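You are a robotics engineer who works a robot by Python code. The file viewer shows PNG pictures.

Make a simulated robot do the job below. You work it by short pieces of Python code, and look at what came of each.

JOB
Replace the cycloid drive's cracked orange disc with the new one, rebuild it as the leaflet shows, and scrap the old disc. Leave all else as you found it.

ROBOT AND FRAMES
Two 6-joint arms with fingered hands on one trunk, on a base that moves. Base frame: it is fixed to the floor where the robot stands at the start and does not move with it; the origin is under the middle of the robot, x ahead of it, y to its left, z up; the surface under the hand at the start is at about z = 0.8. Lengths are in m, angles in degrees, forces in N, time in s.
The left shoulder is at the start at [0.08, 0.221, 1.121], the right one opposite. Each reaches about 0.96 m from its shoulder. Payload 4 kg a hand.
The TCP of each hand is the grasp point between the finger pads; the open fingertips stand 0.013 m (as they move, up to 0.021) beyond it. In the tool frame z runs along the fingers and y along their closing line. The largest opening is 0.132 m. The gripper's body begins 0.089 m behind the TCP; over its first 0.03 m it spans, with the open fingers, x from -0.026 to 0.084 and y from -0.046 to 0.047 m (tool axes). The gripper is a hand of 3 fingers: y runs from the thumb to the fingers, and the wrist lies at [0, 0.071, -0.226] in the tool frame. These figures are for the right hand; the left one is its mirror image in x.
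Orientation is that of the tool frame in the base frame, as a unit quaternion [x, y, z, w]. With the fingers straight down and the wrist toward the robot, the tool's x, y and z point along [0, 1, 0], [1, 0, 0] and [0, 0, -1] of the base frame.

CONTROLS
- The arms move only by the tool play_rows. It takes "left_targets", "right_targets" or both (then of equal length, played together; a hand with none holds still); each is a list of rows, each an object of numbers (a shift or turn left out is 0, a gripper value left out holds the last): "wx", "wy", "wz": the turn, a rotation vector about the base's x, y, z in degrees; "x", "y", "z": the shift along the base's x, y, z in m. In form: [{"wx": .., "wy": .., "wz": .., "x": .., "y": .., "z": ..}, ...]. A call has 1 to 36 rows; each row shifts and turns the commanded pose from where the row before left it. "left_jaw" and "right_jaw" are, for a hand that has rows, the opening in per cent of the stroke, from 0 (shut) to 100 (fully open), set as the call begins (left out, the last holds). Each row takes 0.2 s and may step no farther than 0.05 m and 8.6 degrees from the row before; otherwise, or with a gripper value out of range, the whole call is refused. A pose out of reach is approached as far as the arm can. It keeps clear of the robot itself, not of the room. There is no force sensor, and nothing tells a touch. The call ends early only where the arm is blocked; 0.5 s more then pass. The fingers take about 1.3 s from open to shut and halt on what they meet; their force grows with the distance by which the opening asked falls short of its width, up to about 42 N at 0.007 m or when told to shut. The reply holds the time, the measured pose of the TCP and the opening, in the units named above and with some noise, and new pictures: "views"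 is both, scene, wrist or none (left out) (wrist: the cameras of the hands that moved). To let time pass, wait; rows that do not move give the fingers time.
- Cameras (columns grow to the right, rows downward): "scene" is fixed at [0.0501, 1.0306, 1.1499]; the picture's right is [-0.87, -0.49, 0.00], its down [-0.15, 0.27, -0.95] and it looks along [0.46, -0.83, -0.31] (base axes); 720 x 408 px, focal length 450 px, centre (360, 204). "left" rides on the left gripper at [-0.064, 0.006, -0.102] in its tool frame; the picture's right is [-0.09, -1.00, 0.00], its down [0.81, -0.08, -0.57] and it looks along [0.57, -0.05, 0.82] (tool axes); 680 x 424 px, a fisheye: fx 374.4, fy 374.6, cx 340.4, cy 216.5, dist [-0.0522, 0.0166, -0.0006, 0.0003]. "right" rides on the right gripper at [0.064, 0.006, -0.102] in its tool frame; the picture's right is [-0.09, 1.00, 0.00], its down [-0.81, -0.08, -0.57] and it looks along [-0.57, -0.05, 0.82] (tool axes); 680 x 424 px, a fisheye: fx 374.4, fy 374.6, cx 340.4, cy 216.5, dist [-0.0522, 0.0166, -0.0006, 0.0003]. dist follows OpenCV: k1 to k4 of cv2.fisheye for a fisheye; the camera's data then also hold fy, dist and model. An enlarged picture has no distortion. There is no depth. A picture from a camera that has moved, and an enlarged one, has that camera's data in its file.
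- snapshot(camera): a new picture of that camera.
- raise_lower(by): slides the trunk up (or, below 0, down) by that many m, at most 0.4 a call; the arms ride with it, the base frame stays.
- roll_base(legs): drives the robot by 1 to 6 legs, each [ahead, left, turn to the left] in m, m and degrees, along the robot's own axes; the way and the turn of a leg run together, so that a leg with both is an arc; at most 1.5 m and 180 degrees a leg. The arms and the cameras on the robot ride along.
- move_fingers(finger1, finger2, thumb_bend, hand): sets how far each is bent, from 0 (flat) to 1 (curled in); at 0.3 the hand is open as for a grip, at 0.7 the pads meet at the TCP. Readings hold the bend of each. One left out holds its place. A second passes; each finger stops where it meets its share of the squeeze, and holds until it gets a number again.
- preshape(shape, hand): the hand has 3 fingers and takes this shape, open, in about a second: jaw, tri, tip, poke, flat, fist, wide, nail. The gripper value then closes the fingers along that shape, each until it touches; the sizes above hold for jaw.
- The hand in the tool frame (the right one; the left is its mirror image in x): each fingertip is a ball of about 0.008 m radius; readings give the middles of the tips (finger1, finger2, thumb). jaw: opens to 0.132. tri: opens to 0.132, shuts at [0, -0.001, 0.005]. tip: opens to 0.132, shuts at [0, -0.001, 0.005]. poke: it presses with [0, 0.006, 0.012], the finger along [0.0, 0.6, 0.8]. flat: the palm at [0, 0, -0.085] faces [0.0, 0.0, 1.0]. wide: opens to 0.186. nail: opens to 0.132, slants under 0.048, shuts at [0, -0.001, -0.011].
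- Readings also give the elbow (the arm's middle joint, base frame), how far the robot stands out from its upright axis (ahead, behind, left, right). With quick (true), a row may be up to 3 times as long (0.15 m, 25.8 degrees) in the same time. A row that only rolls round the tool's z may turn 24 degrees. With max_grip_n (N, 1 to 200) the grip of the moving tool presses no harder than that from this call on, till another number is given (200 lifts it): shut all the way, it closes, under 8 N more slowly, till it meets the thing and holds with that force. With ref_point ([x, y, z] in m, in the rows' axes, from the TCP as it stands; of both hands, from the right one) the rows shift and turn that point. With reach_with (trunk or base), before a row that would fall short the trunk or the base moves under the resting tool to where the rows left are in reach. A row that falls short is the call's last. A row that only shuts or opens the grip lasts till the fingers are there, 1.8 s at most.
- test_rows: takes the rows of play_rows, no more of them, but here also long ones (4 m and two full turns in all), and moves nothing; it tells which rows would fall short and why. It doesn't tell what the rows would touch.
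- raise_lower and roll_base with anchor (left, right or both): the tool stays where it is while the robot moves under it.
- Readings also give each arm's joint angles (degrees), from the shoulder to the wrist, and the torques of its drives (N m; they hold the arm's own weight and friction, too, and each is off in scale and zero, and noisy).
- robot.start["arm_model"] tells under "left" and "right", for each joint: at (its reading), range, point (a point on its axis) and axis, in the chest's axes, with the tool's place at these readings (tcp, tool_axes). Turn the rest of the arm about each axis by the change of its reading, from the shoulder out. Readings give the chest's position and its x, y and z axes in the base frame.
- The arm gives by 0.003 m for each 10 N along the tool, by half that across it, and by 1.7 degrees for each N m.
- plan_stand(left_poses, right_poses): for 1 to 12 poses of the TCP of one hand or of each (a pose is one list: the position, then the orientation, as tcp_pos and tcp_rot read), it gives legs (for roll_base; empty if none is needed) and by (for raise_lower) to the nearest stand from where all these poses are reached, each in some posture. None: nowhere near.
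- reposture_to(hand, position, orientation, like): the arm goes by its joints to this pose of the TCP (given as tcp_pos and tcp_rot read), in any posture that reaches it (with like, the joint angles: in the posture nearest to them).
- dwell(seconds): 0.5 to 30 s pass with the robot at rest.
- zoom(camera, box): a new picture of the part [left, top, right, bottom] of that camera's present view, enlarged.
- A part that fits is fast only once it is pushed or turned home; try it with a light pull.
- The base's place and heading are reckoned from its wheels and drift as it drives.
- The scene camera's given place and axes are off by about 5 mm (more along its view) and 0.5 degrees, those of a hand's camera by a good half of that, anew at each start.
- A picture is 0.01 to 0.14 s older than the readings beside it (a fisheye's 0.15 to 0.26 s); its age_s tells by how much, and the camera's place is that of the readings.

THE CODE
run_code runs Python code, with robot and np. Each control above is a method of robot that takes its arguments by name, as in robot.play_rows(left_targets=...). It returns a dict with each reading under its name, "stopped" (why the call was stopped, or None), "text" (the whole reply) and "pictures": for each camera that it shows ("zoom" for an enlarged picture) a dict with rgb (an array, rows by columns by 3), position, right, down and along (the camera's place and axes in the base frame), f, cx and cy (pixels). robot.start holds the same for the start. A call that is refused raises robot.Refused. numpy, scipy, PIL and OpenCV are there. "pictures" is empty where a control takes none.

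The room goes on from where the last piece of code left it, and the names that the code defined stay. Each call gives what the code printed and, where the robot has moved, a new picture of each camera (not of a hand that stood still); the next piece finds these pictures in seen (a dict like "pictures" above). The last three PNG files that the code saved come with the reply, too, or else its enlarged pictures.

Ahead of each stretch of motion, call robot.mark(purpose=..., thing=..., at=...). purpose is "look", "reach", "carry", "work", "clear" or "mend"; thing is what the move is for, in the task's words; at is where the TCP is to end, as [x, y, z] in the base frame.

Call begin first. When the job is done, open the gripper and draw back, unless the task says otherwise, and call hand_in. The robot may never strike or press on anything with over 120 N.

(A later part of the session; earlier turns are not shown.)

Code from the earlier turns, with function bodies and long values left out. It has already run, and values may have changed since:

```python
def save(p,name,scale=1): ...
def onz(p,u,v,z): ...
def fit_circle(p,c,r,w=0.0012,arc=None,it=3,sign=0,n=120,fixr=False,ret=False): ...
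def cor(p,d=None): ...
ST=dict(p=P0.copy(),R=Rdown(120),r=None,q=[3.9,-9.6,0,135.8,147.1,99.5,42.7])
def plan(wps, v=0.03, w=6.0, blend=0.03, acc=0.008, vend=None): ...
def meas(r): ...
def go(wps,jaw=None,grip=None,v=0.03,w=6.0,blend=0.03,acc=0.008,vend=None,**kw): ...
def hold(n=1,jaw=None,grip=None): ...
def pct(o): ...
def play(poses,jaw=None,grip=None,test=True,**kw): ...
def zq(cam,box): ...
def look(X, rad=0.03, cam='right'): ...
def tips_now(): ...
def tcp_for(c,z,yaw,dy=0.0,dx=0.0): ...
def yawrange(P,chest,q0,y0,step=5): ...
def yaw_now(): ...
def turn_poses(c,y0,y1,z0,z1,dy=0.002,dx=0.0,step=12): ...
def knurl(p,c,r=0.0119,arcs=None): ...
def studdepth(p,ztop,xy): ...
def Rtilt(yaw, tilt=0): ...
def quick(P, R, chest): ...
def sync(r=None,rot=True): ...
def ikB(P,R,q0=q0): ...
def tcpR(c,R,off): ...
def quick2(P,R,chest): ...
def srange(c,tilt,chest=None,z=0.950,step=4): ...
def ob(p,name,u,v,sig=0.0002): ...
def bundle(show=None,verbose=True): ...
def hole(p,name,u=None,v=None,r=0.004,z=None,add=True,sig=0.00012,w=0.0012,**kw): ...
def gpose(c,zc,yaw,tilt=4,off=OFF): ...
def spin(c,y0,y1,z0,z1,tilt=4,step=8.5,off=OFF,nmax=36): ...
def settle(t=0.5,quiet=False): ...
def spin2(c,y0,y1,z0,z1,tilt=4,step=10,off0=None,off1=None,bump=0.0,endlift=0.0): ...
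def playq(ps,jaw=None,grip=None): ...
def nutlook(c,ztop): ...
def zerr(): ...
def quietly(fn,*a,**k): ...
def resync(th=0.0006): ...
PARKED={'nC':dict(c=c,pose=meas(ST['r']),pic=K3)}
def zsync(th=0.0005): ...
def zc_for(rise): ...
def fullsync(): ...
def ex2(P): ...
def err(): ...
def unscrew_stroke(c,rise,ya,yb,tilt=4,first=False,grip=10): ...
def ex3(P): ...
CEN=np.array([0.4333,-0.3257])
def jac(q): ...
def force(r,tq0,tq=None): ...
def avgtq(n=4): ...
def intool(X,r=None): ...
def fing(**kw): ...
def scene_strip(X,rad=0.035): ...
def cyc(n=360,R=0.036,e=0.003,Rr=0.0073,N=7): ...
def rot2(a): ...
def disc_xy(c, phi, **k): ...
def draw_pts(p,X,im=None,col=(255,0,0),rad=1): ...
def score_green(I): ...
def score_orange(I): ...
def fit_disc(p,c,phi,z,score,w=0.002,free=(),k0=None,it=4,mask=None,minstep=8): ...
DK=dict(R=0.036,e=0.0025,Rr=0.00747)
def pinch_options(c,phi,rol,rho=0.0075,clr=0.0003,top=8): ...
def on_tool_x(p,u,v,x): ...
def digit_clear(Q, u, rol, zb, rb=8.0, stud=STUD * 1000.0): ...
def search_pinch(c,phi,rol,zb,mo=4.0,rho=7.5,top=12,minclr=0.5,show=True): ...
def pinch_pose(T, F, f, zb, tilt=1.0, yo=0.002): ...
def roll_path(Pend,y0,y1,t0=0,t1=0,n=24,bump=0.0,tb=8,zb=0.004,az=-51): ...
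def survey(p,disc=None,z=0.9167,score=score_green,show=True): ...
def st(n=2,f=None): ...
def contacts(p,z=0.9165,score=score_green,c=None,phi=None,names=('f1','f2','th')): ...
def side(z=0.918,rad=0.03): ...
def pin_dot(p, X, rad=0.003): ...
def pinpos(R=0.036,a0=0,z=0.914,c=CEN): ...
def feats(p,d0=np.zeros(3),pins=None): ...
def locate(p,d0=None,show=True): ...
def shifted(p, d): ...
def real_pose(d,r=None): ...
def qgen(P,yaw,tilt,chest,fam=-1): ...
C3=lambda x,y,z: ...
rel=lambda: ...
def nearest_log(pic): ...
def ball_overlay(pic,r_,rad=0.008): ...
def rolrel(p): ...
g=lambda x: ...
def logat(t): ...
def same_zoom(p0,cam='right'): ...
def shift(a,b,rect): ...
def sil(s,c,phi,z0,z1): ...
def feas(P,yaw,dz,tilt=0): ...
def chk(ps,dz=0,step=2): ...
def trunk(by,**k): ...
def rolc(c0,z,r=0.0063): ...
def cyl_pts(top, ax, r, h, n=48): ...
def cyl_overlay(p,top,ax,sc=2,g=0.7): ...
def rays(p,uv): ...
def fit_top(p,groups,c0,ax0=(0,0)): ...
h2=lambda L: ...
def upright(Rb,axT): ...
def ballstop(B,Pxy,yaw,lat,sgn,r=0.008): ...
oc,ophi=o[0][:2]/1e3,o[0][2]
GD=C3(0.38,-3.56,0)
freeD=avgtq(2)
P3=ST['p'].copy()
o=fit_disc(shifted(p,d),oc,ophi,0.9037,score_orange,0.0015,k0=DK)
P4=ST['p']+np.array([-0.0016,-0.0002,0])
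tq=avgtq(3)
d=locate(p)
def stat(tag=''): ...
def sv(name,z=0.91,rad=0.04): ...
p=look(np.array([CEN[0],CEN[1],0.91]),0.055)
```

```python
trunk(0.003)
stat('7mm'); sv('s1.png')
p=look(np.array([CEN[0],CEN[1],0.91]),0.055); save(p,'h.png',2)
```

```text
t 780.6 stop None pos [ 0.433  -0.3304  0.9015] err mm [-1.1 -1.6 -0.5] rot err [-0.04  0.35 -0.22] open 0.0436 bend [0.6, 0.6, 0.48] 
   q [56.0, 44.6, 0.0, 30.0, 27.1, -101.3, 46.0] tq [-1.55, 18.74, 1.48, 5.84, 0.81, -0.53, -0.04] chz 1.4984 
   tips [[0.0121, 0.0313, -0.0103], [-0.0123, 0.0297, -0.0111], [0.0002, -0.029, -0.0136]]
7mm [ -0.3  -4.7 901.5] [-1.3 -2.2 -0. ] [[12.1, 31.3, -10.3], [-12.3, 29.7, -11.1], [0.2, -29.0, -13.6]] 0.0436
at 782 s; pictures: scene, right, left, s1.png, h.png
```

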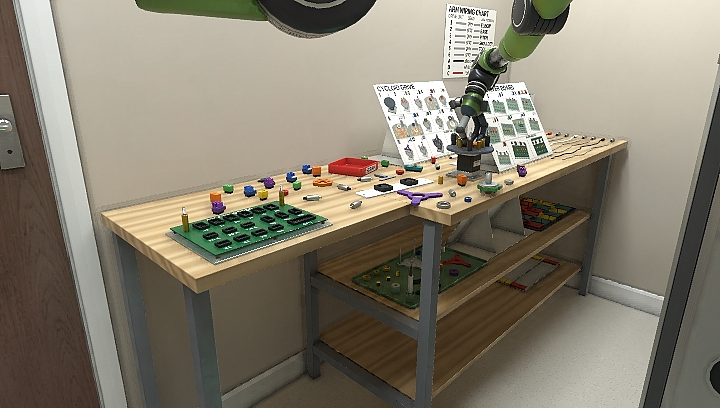

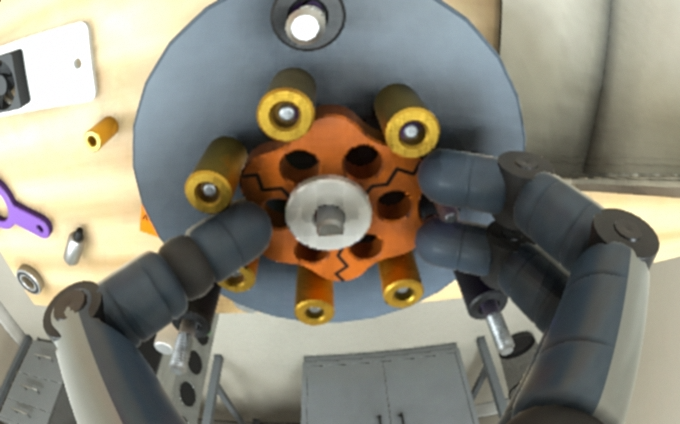

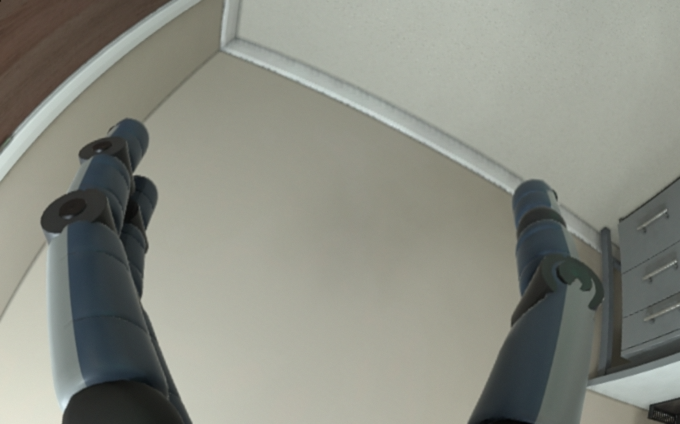

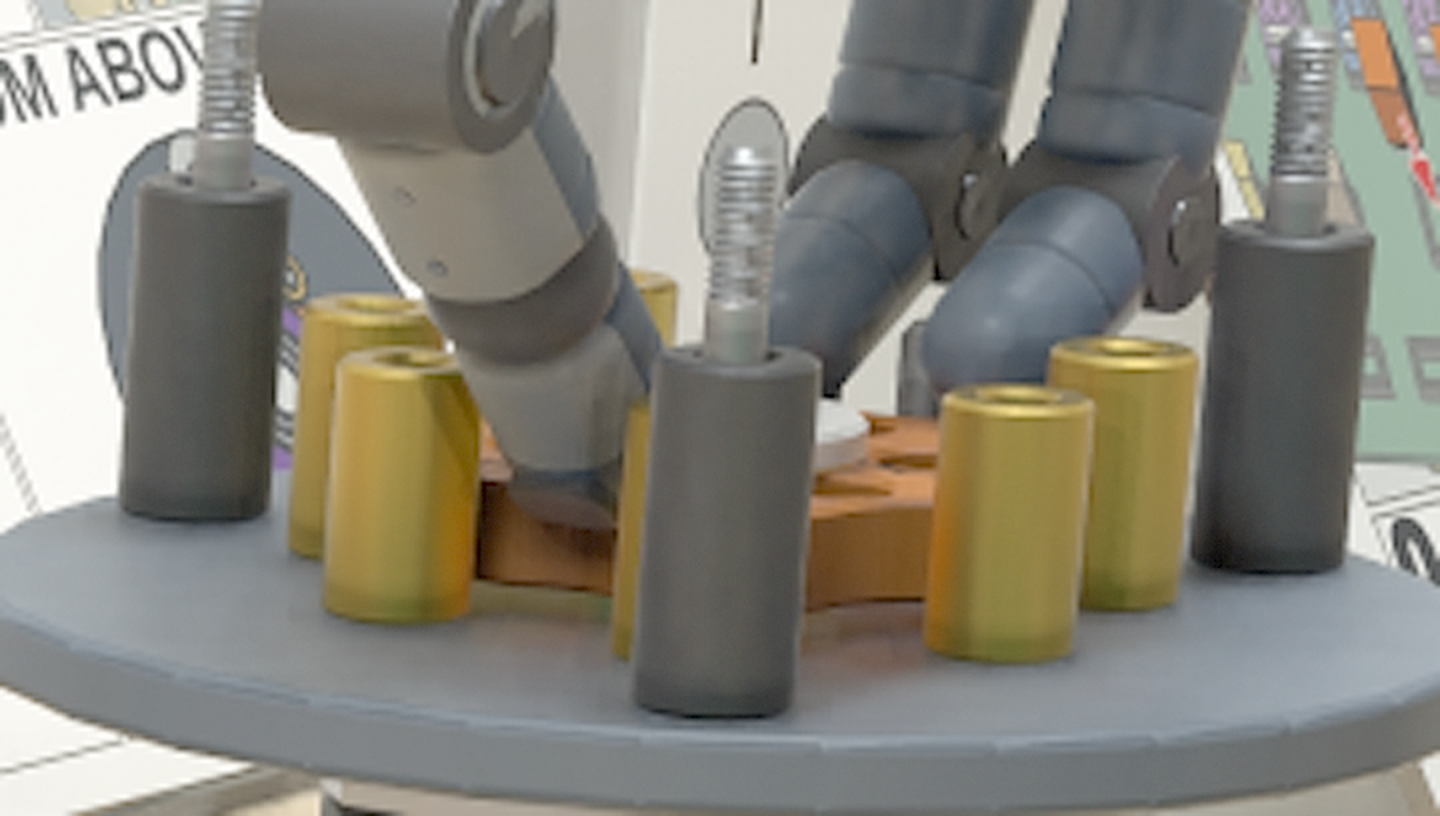

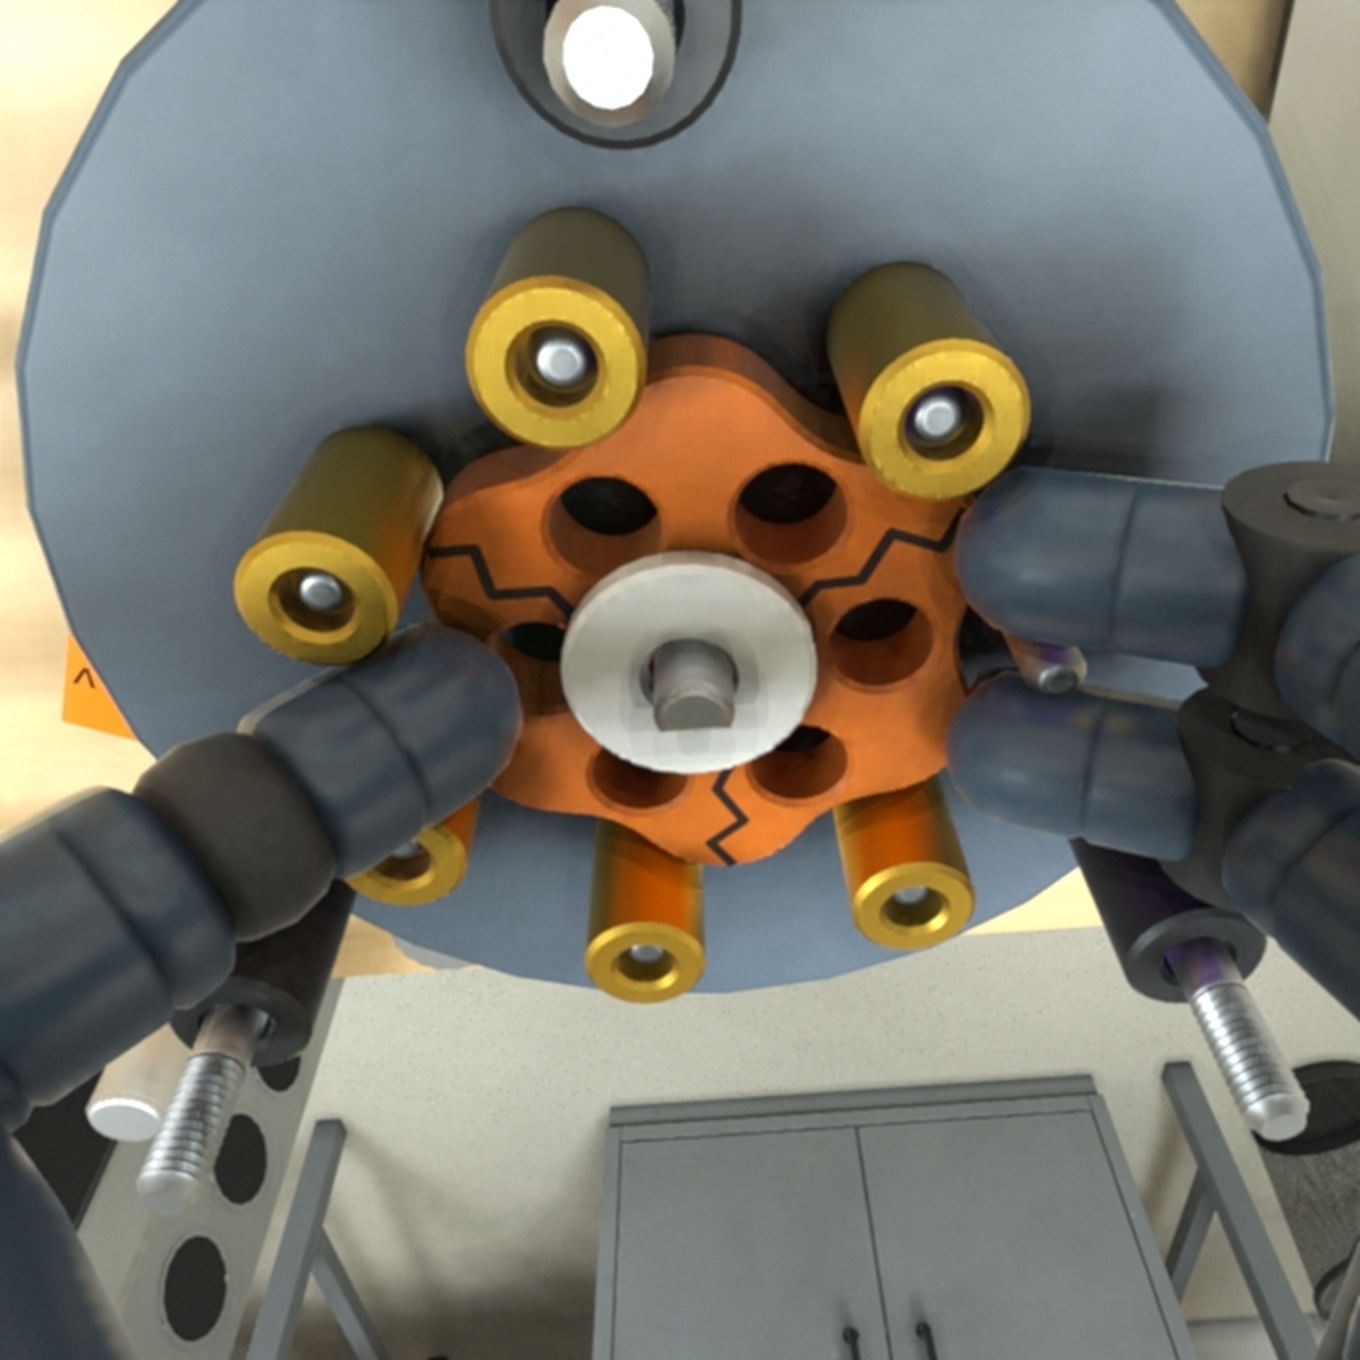

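```python
trunk(0.008)
stat('15mm'); sv('s1.png',0.915)
```

```text
t 782.4 stop None pos [ 0.4324 -0.3309  0.9088] err mm [-1.7 -2.1 -1.2] rot err [-0.02  0.46 -0.22] open 0.0434 bend [0.6, 0.6, 0.48] 
   q [55.9, 44.4, 0.0, 30.4, 27.1, -101.6, 46.2] tq [-0.8, 17.8, 1.36, 6.93, 0.83, -0.53, 0.09] chz 1.5064 
   tips [[0.0118, 0.03, -0.0099], [-0.0123, 0.0297, -0.0111], [0.0002, -0.029, -0.0136]]
15mm [ -0.9  -5.2 908.7] [-0.5 -2.  -0. ] [[11.8, 30.0, -9.9], [-12.3, 29.7, -11.1], [0.2, -29.0, -13.6]] 0.0434
at 784 s; pictures: scene, right, left, s1.png
```

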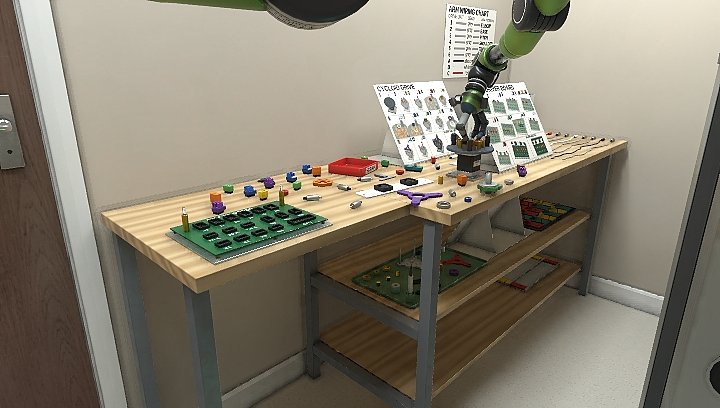

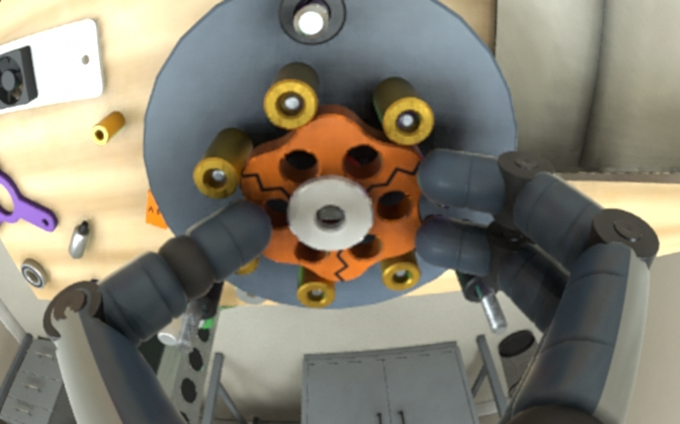

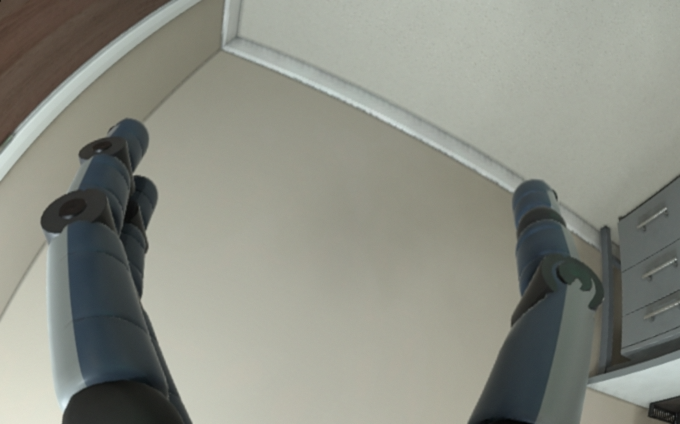

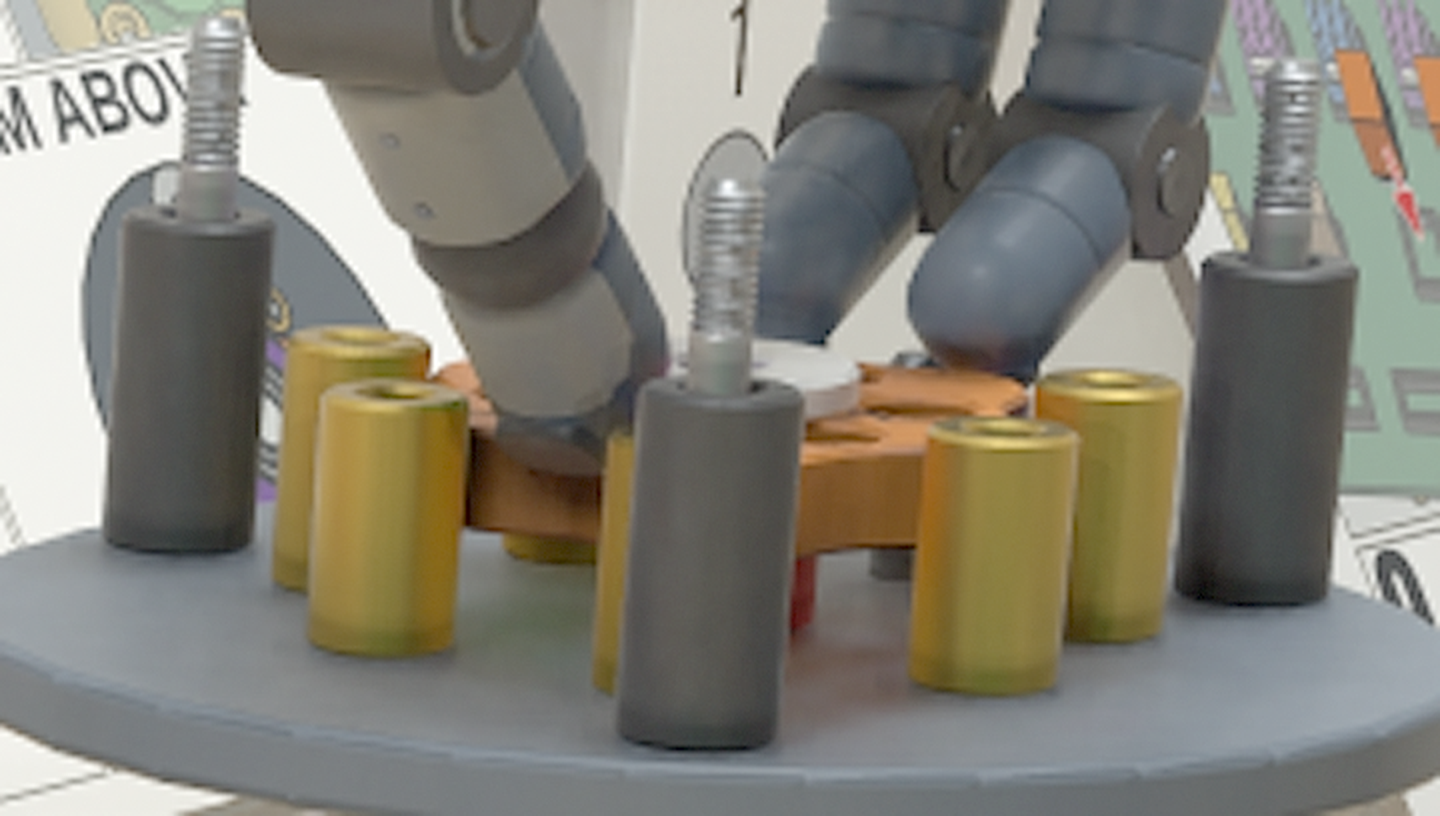

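```python
trunk(0.020)
stat('35mm'); sv('s1.png',0.92)
p=look(np.array([CEN[0],CEN[1],0.925]),0.055); save(p,'h.png',2)
```

```text
t 784.6 stop None pos [ 0.4338 -0.3289  0.928 ] err mm [-0.3 -0.1 -2. ] rot err [-0.02  0.46 -0.22] open 0.0434 bend [0.6, 0.61, 0.48] 
   q [55.9, 44.3, 0.0, 30.6, 27.2, -101.7, 46.2] tq [0.01, 18.49, 1.15, 7.33, 0.41, -0.23, 0.14] chz 1.5247 
   tips [[0.0121, 0.0296, -0.0108], [-0.0123, 0.0297, -0.0111], [0.0002, -0.029, -0.0136]]
35mm [  0.2  -3.4 928.3] [0.  0.1 0.1] [[12.1, 29.6, -10.8], [-12.3, 29.7, -11.1], [0.2, -29.0, -13.6]] 0.0434
at 786 s; pictures: scene, right, left, s1.png, h.png
```

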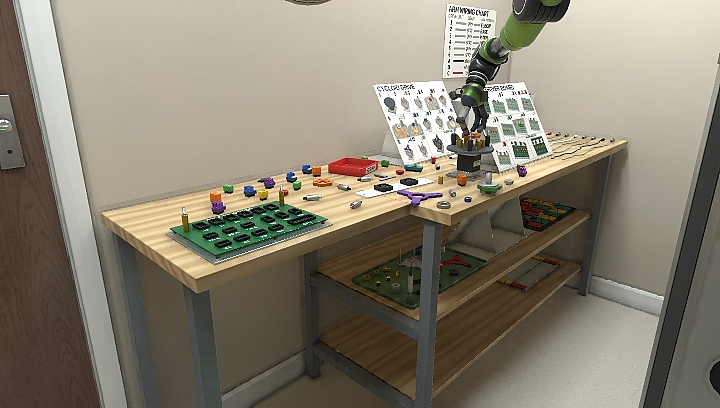

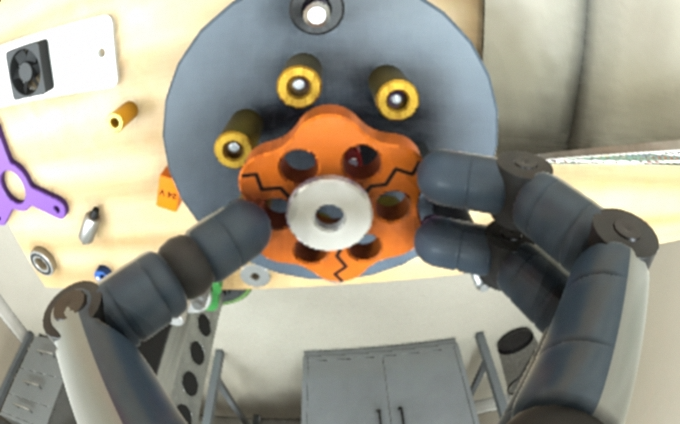

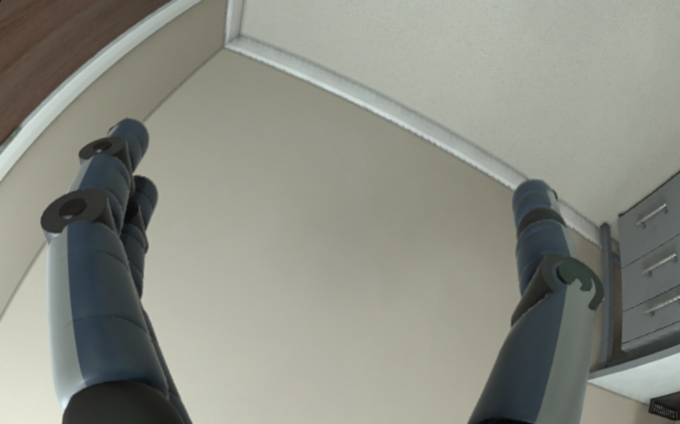

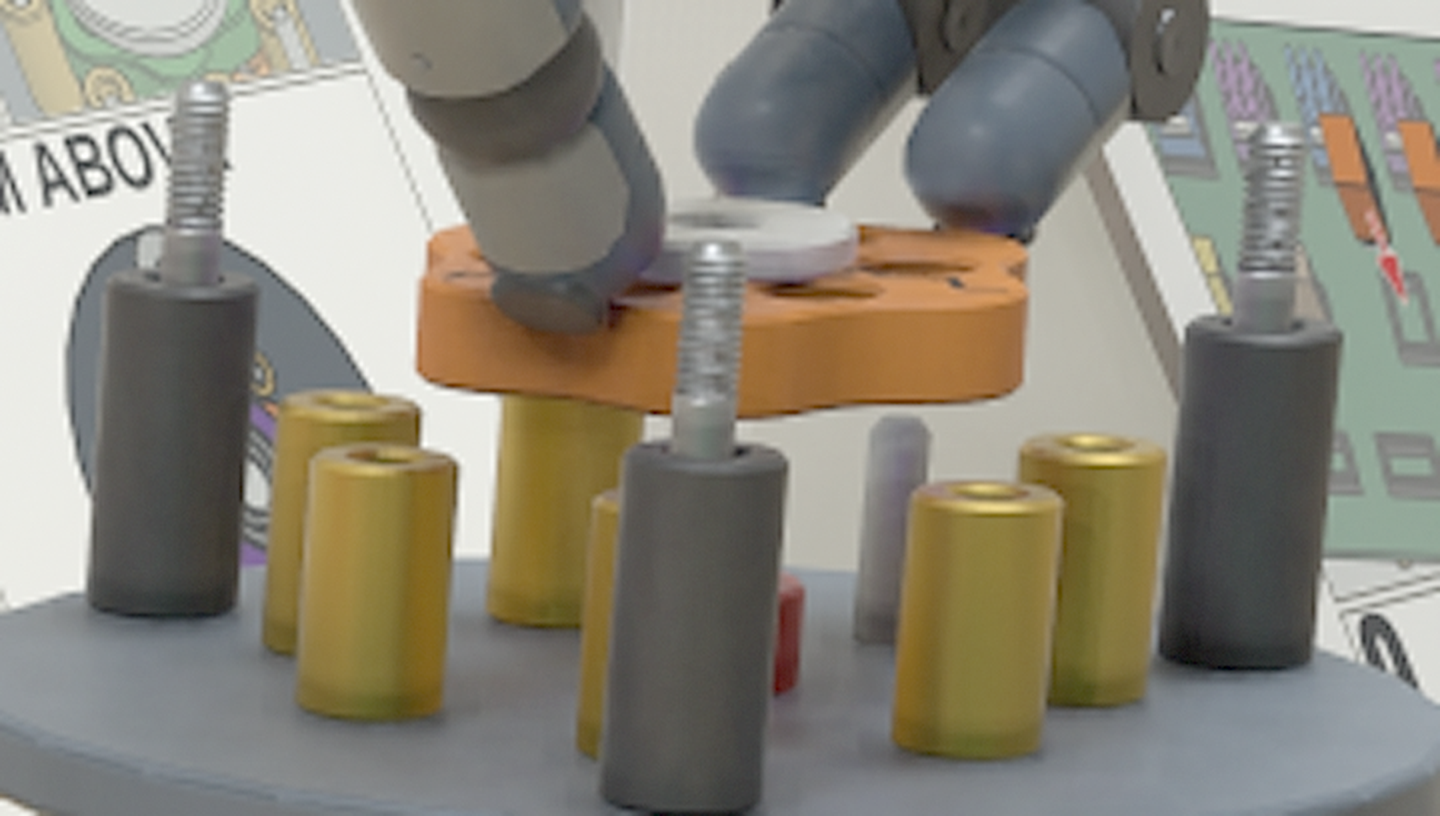

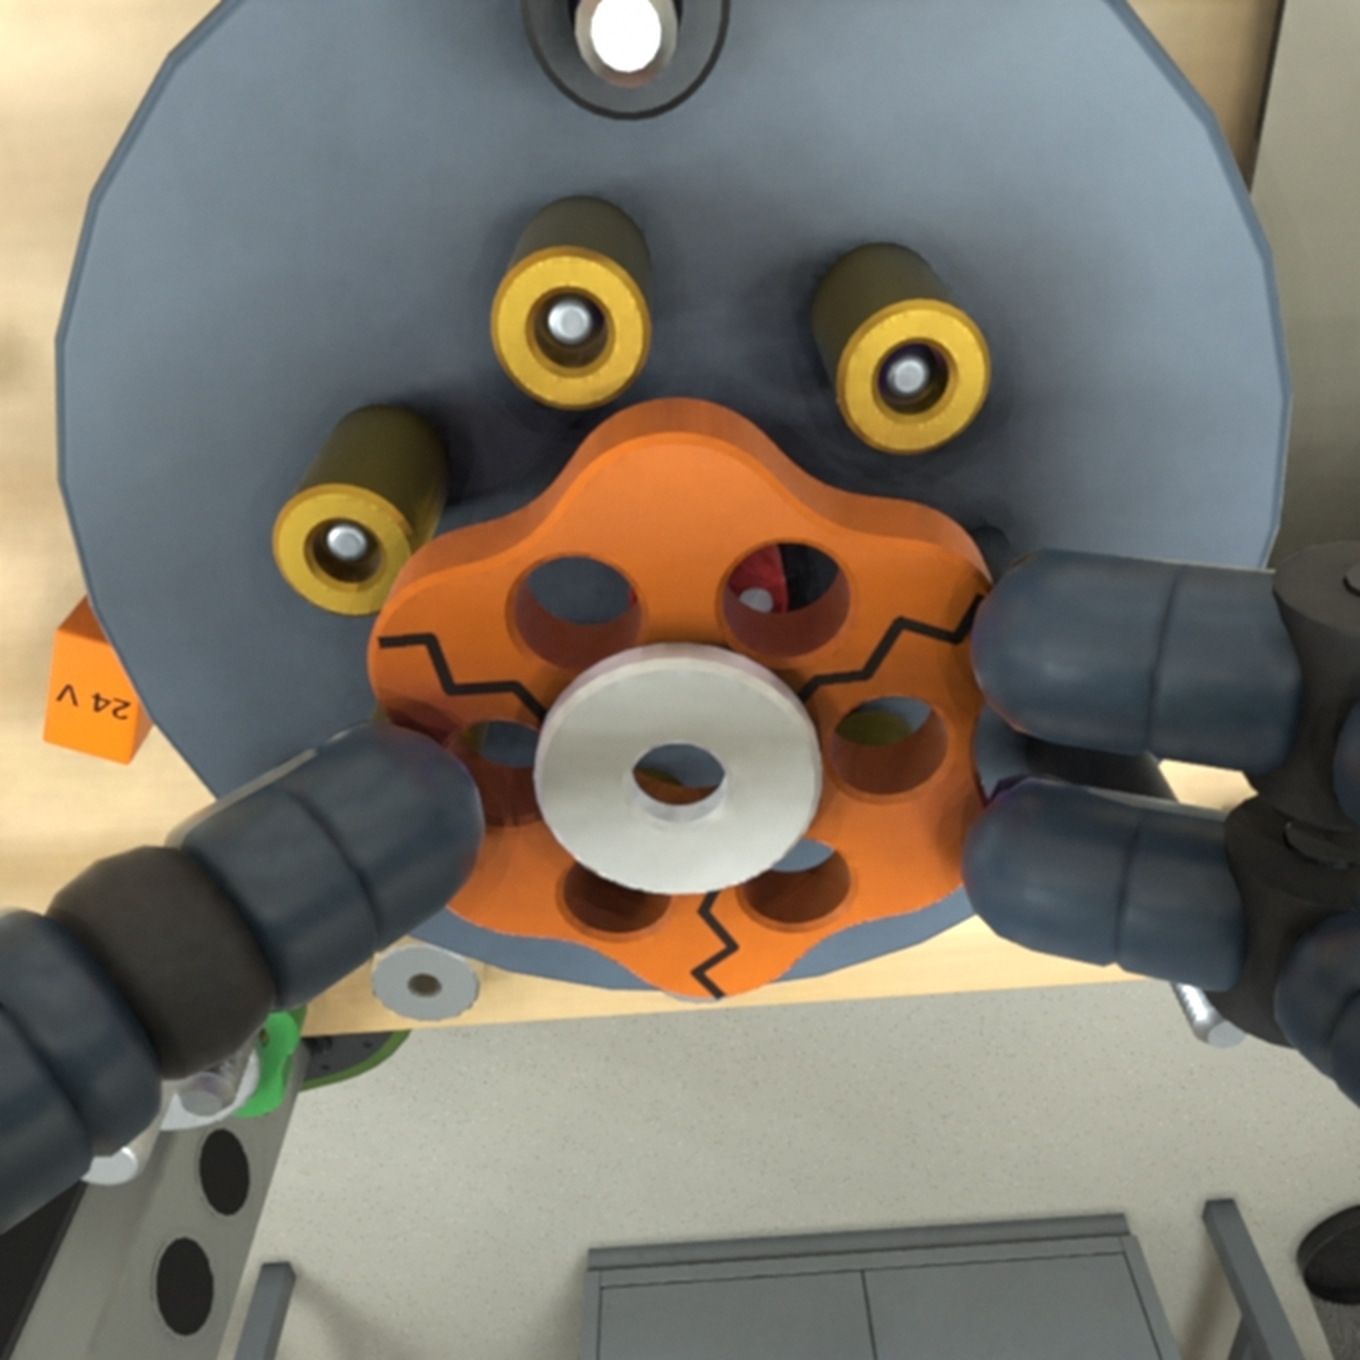

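```python
P,R=meas(ST['r'])
best=[]
for z_ in (0.9315,0.9325,0.9335,0.9345,0.9355):
    o=fit_disc(p,oc,ophi,z_,score_orange,0.0025,k0=DK); best.append((z_,(o[0]-np.r_[CEN*1e3,0]).round(2),round(o[2],2)))
print(best)
ch=np.array(ST['r']['chest position'])
DS=np.array([0.470,-0.134])
wps=[(ST['p']+[0,0.002,0.030],Rtilt(-108,2)),((0.452,-0.235,0.962),Rtilt(-145,2)),((DS[0],DS[1]-0.006,0.93),Rtilt(-165,2)),((DS[0],DS[1],0.818),Rtilt(-165,2))]
ps=plan(wps,v=0.02,w=5,acc=0.004,blend=0.04); print(len(ps),chk(ps))
play(ps); settle(); freeB=avgtq(2)
p=robot.snapshot(camera='right')['pictures']['right']; save(p,'h.png',2)
s=look(np.r_[DS,0.815],0.05,'scene'); save(s,'s.png',2)
```

```text
[(0.9315, array([ 2.22, -0.69, 74.19]), 0.57), (0.9325, array([ 2.57, -0.62, 73.86]), 0.54), (0.9335, array([ 0.14, -0.31, 74.71]), 0.7), (0.9345, array([ 0.67, -0.84, 74.5 ]), 0.67), (0.9355, array([ 1.61, -1.38, 74.06]), 0.64)]
25 [(32, -102, 0.0), (41, -106, 0.0), (51, -107, 0.0), (61, -104, 0.0), (69, -99, 0.0), (76, -94, 0.0), (82, -88, 0.0), (86, -81, 0.0), (87, -73, 0.0), (82, -68, 0.0), (75, -63, 0.0), (69, -59, 0.0), (67, -57, 0.0), (67, -57, 0.0)]
t 791.9 stop None pos [ 0.4684 -0.1366  0.816 ] err mm [-1.6 -2.6 -2. ] rot err [ 0.04 -0.12  0.11] open 0.0428 bend [0.6, 0.6, 0.48] 
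   q [39.2, 9.5, 0.0, 67.0, 36.6, -57.9, 110.6] tq [-0.11, 10.28, 1.76, 7.48, 0.49, 0.46, 0.03] chz 1.5244 
   tips [[0.0121, 0.0296, -0.0108], [-0.0121, 0.0293, -0.0097], [0.0002, -0.029, -0.0136]]
t 792.4 stop None pos [ 0.4686 -0.1366  0.816 ] err mm [-1.4 -2.6 -2. ] rot err [ 0.04 -0.12  0.11] open 0.0434 bend [0.6, 0.6, 0.48] 
   q [39.2, 9.5, 0.0, 67.0, 36.6, -57.8, 110.6] tq [0.25, 9.52, 1.61, 7.82, 0.42, 0.37, 0.11] chz 1.5244 
   tips [[0.0118, 0.0305, -0.0097], [-0.0121, 0.0293, -0.0097], [0.0, -0.028, -0.0136]]
at 793 s; pictures: scene, right, h.png, s.png
```

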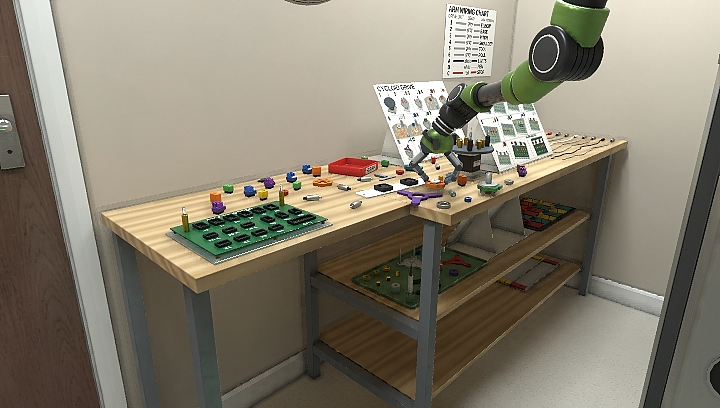

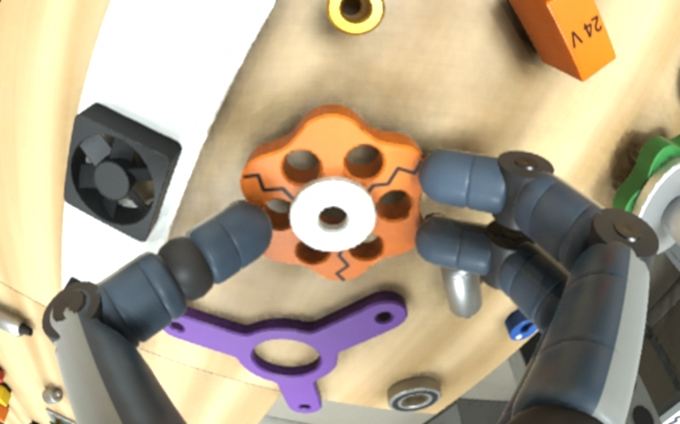

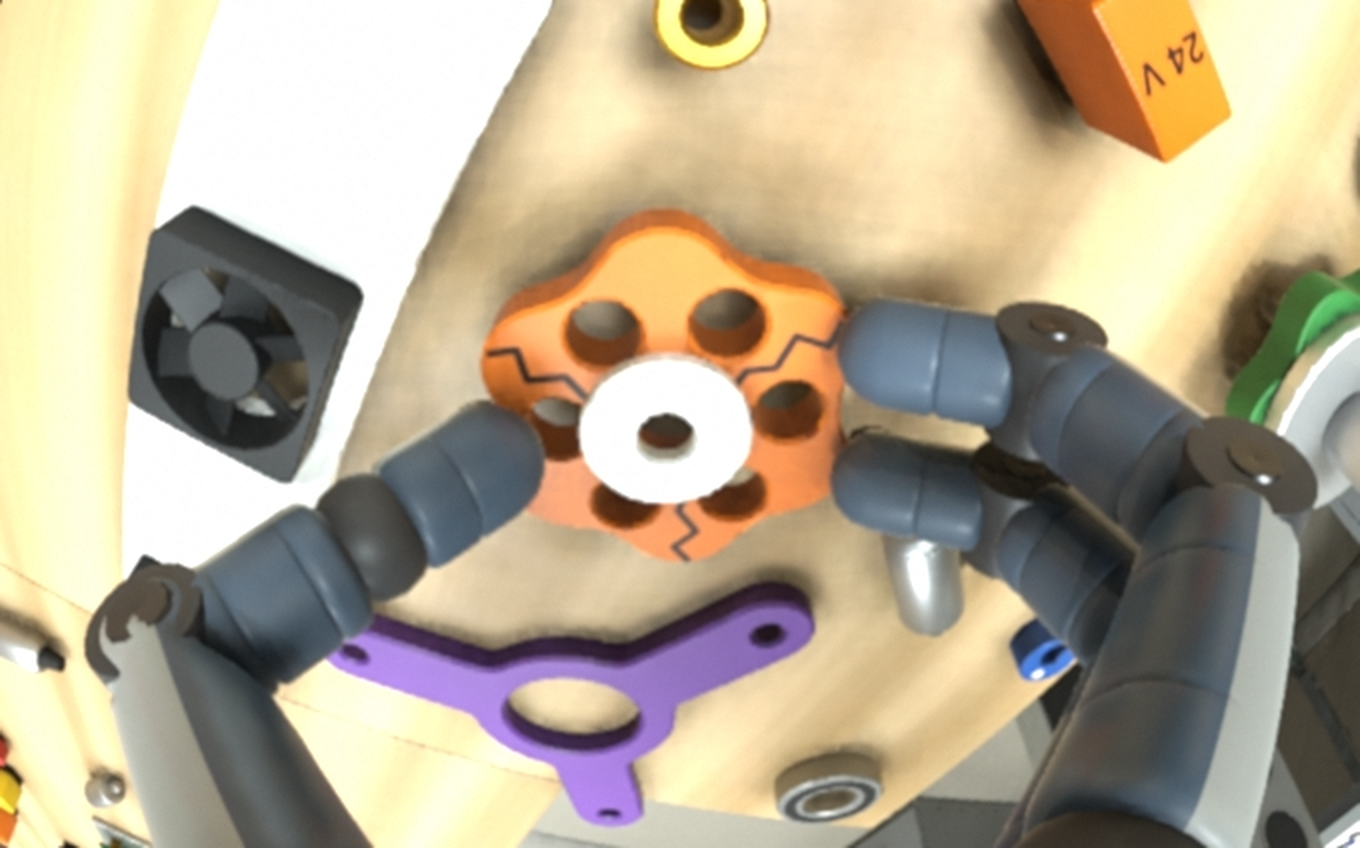

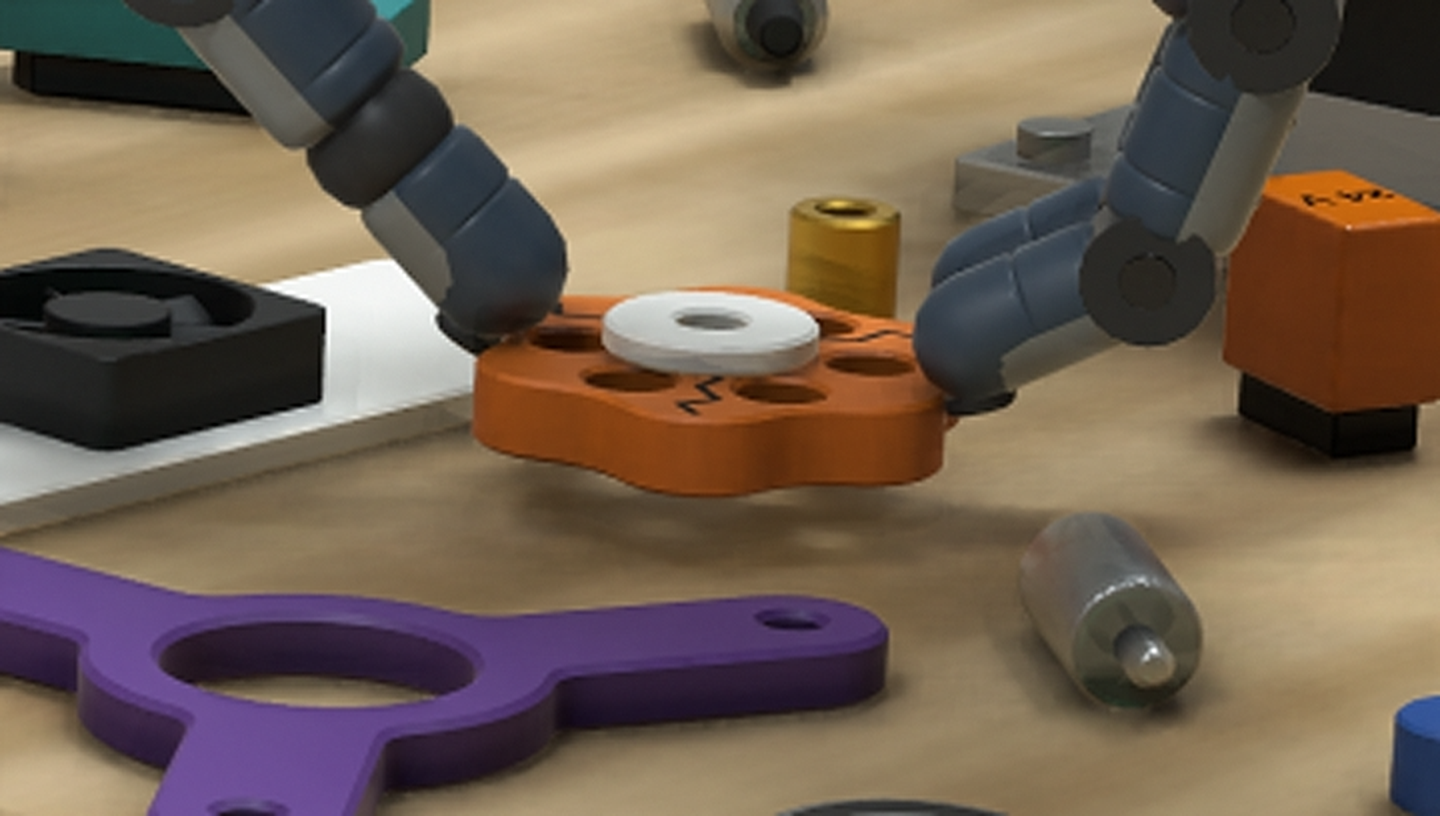

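```python
pc=cor(p)
for uv,z_ in (((430,215),0.812),((462,290),0.815),((463,312),0.810),((447,270),0.809),((355,8),0.826)):
    X=onz(pc,*uv,z_); print(uv,X.round(4),intool(X))
sc_=s
for uv,z_ in (((1085/2,520/2),0.816),((1140/2,650/2),0.809),((845/2,208/2),0.826)):
    X=onz(sc_,*uv,z_); print(uv,X.round(4),intool(X))
```

```text
(430, 215) [ 0.4368 -0.1293  0.812 ] [-15.3  28.7   4.8]
(462, 290) [ 0.4117 -0.0969  0.815 ] [-53.   44.5   2.4]
(463, 312) [ 0.4013 -0.0776  0.81  ] [-74.4  49.4   7.5]
(447, 270) [ 0.4192 -0.102   0.809 ] [-46.2  38.5   8.2]
(355, 8) [ 0.4766 -0.192   0.826 ] [55.7  7.1 -9.9]
(542.5, 260.0) [ 0.4131 -0.102   0.816 ] [-47.8  44.6   1.4]
(570.0, 325.0) [ 0.3978 -0.0773  0.809 ] [-75.6  52.6   8.6]
(422.5, 104.0) [ 0.4743 -0.1894  0.826 ] [52.6  8.6 -9.8]
at 793 s; pictures: none, as the robot has not moved
```

```python
go([(ST['p']+[0.001,0.004,-0.0095],None)],v=0.004,acc=0.002)
tq=avgtq(2); print(meas(ST['r'])[0],force(ST['r'],freeB,tq)[0])
s=look(np.r_[DS,0.812],0.04,'scene'); save(s,'s.png',2)
```

```text
t 794.6 stop None pos [ 0.4689 -0.1318  0.8084] err mm [-2.1 -1.8 -0.1] rot err [ 0.04 -0.12  0.11] open 0.0423 bend [0.6, 0.6, 0.48] 
   q [38.7, 9.8, 0.0, 65.2, 37.0, -56.3, 110.1] tq [-0.13, 9.86, 1.67, 7.19, 0.42, 0.46, 0.03] chz 1.5244 
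   tips [[0.012, 0.0305, -0.0103], [-0.0121, 0.0293, -0.0097], [-0.0003, -0.0293, -0.0126]]
[ 0.4697 -0.1323  0.8077] [-0.4 -0.1  0.4]
at 796 s; pictures: scene, right, s.png
```

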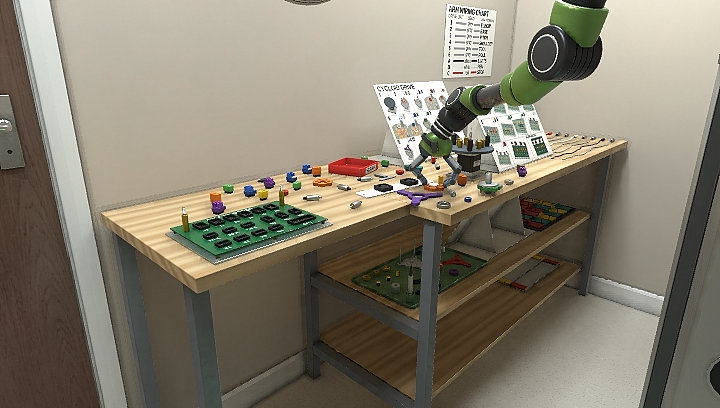

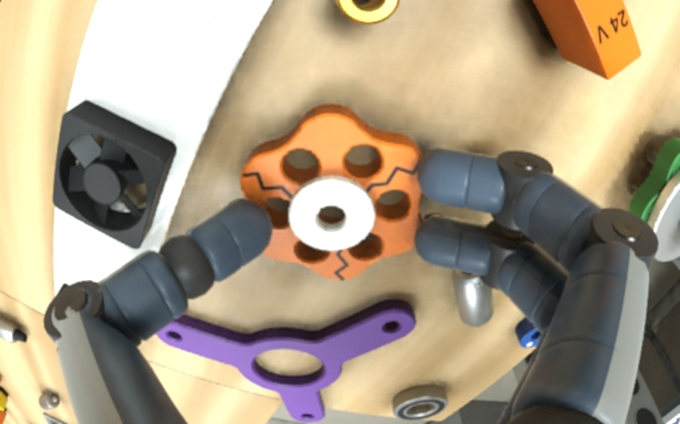

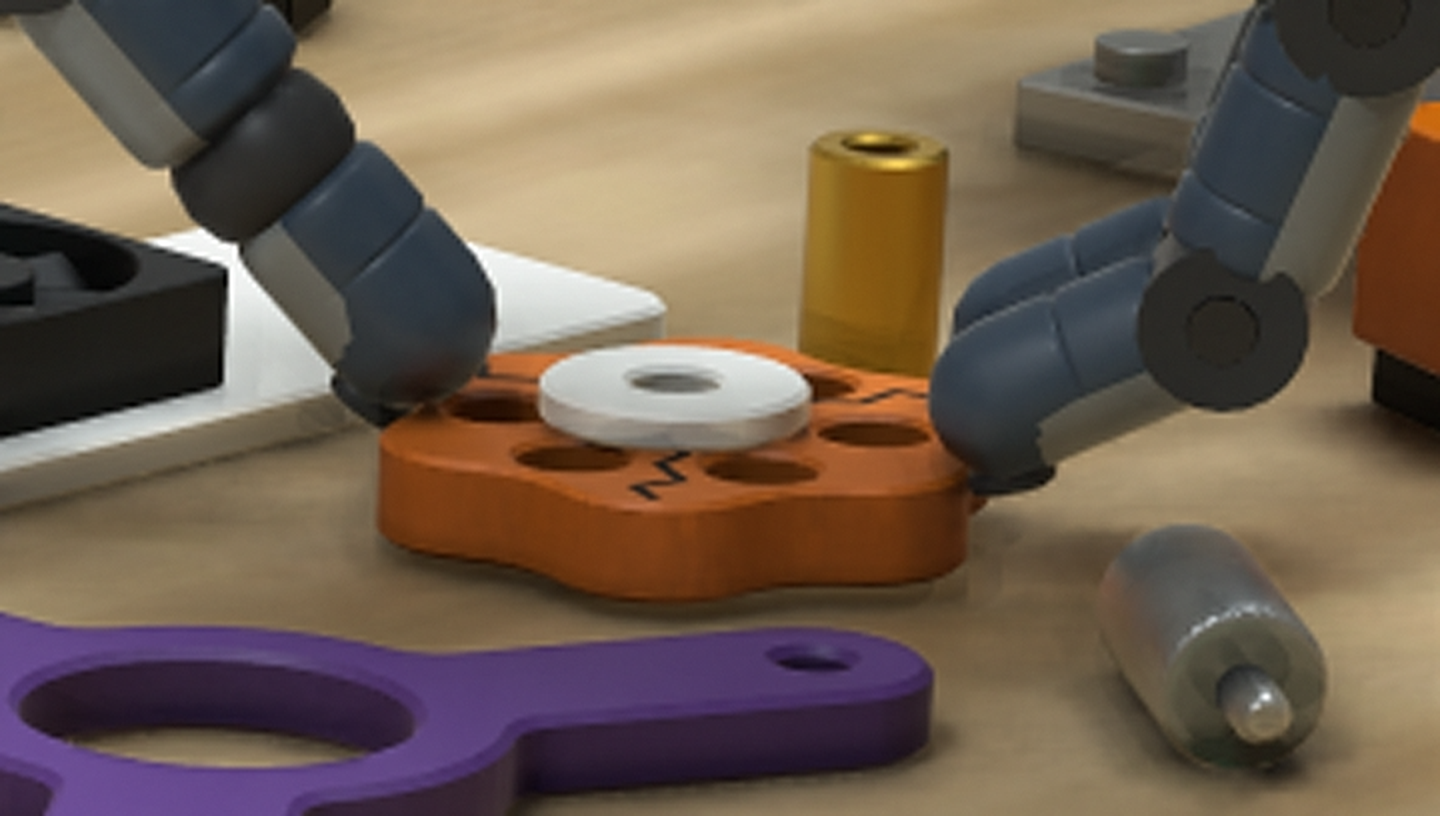

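```python
go([(ST['p']+[0,0,-0.002],None)],v=0.001,acc=0.001)
robot.mark(purpose='clear',thing='cracked orange disc',at=[0.47,-0.135,0.83])
hold(2,jaw=pct(0.051),grip=9)
PARKED['oldP']=meas(ST['r'])
P1=ST['p'].copy()
YR=-107; OFN=np.array([0,0.003,-0.0114])
RC=PARKED['roller'][:2]
robot.mark(purpose='reach',thing='brass roller',at=[float(x) for x in gpose(RC,0.8205,YR,4,OFN)[0]])
go([(P1+[0,0,0.022],None)],v=0.01,acc=0.006,vend=0.01)
p=look(np.r_[DS,0.812],0.04); P,R=meas(ST['r'])
o=fit_disc(p,np.array([0.4697,-0.1323]),12,0.8118,score_orange,0.0025,k0=DK); print(o[0],o[2]); PARKED['old']=o[0].copy()
cw=fit_circle(p,np.r_[o[0][:2]/1e3+[0.0025,0.0005],0.8148],0.0125,w=0.002); print(cw); save(p,'h0.png')
Pq,Rq=gpose(RC,0.8405,YR,4,OFN)
ps=plan([((0.473,-0.16,0.836),Rtilt(-135,3)),(Pq,Rq)],v=0.015,w=7,acc=0.005); print(len(ps),chk(ps))
play(ps,jaw=pct(0.019),grip=9); settle()
c,rr,inl,p=rolc(RC,0.826); print(c,intool(c),rr,inl); save(p,'h.png')
s=look(np.r_[RC,0.825],0.035,'scene'); save(cyl_overlay(s,c,np.array([0,0,-1.])),'s.png')
```

```text
t 796.4 stop None pos [ 0.4705 -0.1316  0.8061] err mm [-0.5 -1.6 -0.4] rot err [ 0.04 -0.12  0.11] open 0.0423 bend [0.6, 0.6, 0.48] 
   q [38.7, 10.0, 0.0, 64.6, 37.2, -56.0, 109.7] tq [0.01, 9.98, 1.38, 7.34, 0.5, 0.51, 0.08] chz 1.5244 
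   tips [[0.012, 0.0305, -0.0103], [-0.0121, 0.0293, -0.0097], [-0.0003, -0.0293, -0.0126]]
t 797.5 stop None pos [ 0.4704 -0.1315  0.806 ] err mm [-0.6 -1.5 -0.5] rot err [ 0.04 -0.12  0.11] open 0.0512 bend [0.57, 0.57, 0.48] 
   q [38.7, 10.0, 0.0, 64.6, 37.2, -56.0, 109.7] tq [-0.03, 9.69, 1.3, 7.12, 0.4, 0.35, 0.1] chz 1.5244 
   tips [[0.0118, 0.0337, -0.0081], [-0.0127, 0.0342, -0.0079], [0.0001, -0.0335, -0.0107]]
t 798.8 stop None pos [ 0.4705 -0.1321  0.8287] err mm [-0.5 -2.1  0.2] rot err [0.24 0.16 0.11] open 0.0505 bend [0.57, 0.57, 0.48] 
   q [38.7, 8.8, 0.0, 70.0, 35.6, -59.7, 112.9] tq [0.35, 10.03, 1.34, 7.46, 0.38, 0.37, 0.11] chz 1.5244 
   tips [[0.0116, 0.0336, -0.009], [-0.012, 0.0336, -0.0094], [0.0001, -0.0335, -0.0107]]
[ 471.5418 -131.046    13.3262] 0.4367816091954023
(array([ 0.473 , -0.1296,  0.8148]), 0.0129292712971942, 0.9916666666666667)
11 [(69, -60, 0.0), (66, -67, 0.0), (60, -75, 0.0), (53, -82, 0.0), (43, -86, 0.0), (38, -87, 0.0), (38, -87, 0.0)]
t 801.4 stop None pos [ 0.4756 -0.1939  0.8286] err mm [-0.8 -2.2 -0.3] rot err [0.22 0.3  0.08] open 0.0195 bend [0.7, 0.7, 0.49] 
   q [43.5, 29.9, 0.0, 38.9, 31.7, -87.5, 56.3] tq [0.25, 14.4, 1.42, 7.09, 0.4, -0.14, 0.06] chz 1.5244 
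   tips [[0.0117, 0.0182, -0.0097], [-0.012, 0.0187, -0.0115], [-0.0005, -0.0192, -0.0123]]
t 801.9 stop None pos [ 0.4753 -0.1937  0.8285] err mm [-1.1 -2.  -0.4] rot err [0.22 0.3  0.08] open 0.0195 bend [0.7, 0.7, 0.49] 
   q [43.5, 29.9, 0.0, 38.8, 31.7, -87.5, 56.4] tq [-0.13, 14.93, 1.41, 6.43, 0.48, -0.05, 0.04] chz 1.5244 
   tips [[0.0117, 0.0182, -0.0097], [-0.012, 0.0187, -0.0115], [-0.0005, -0.0192, -0.0123]]
[ 0.4751 -0.1942  0.826 ] [-0.   0.4  2.5] 0.006536726347834408 0.5916666666666667
at 802 s; pictures: scene, right, h0.png, h.png, s.png
```

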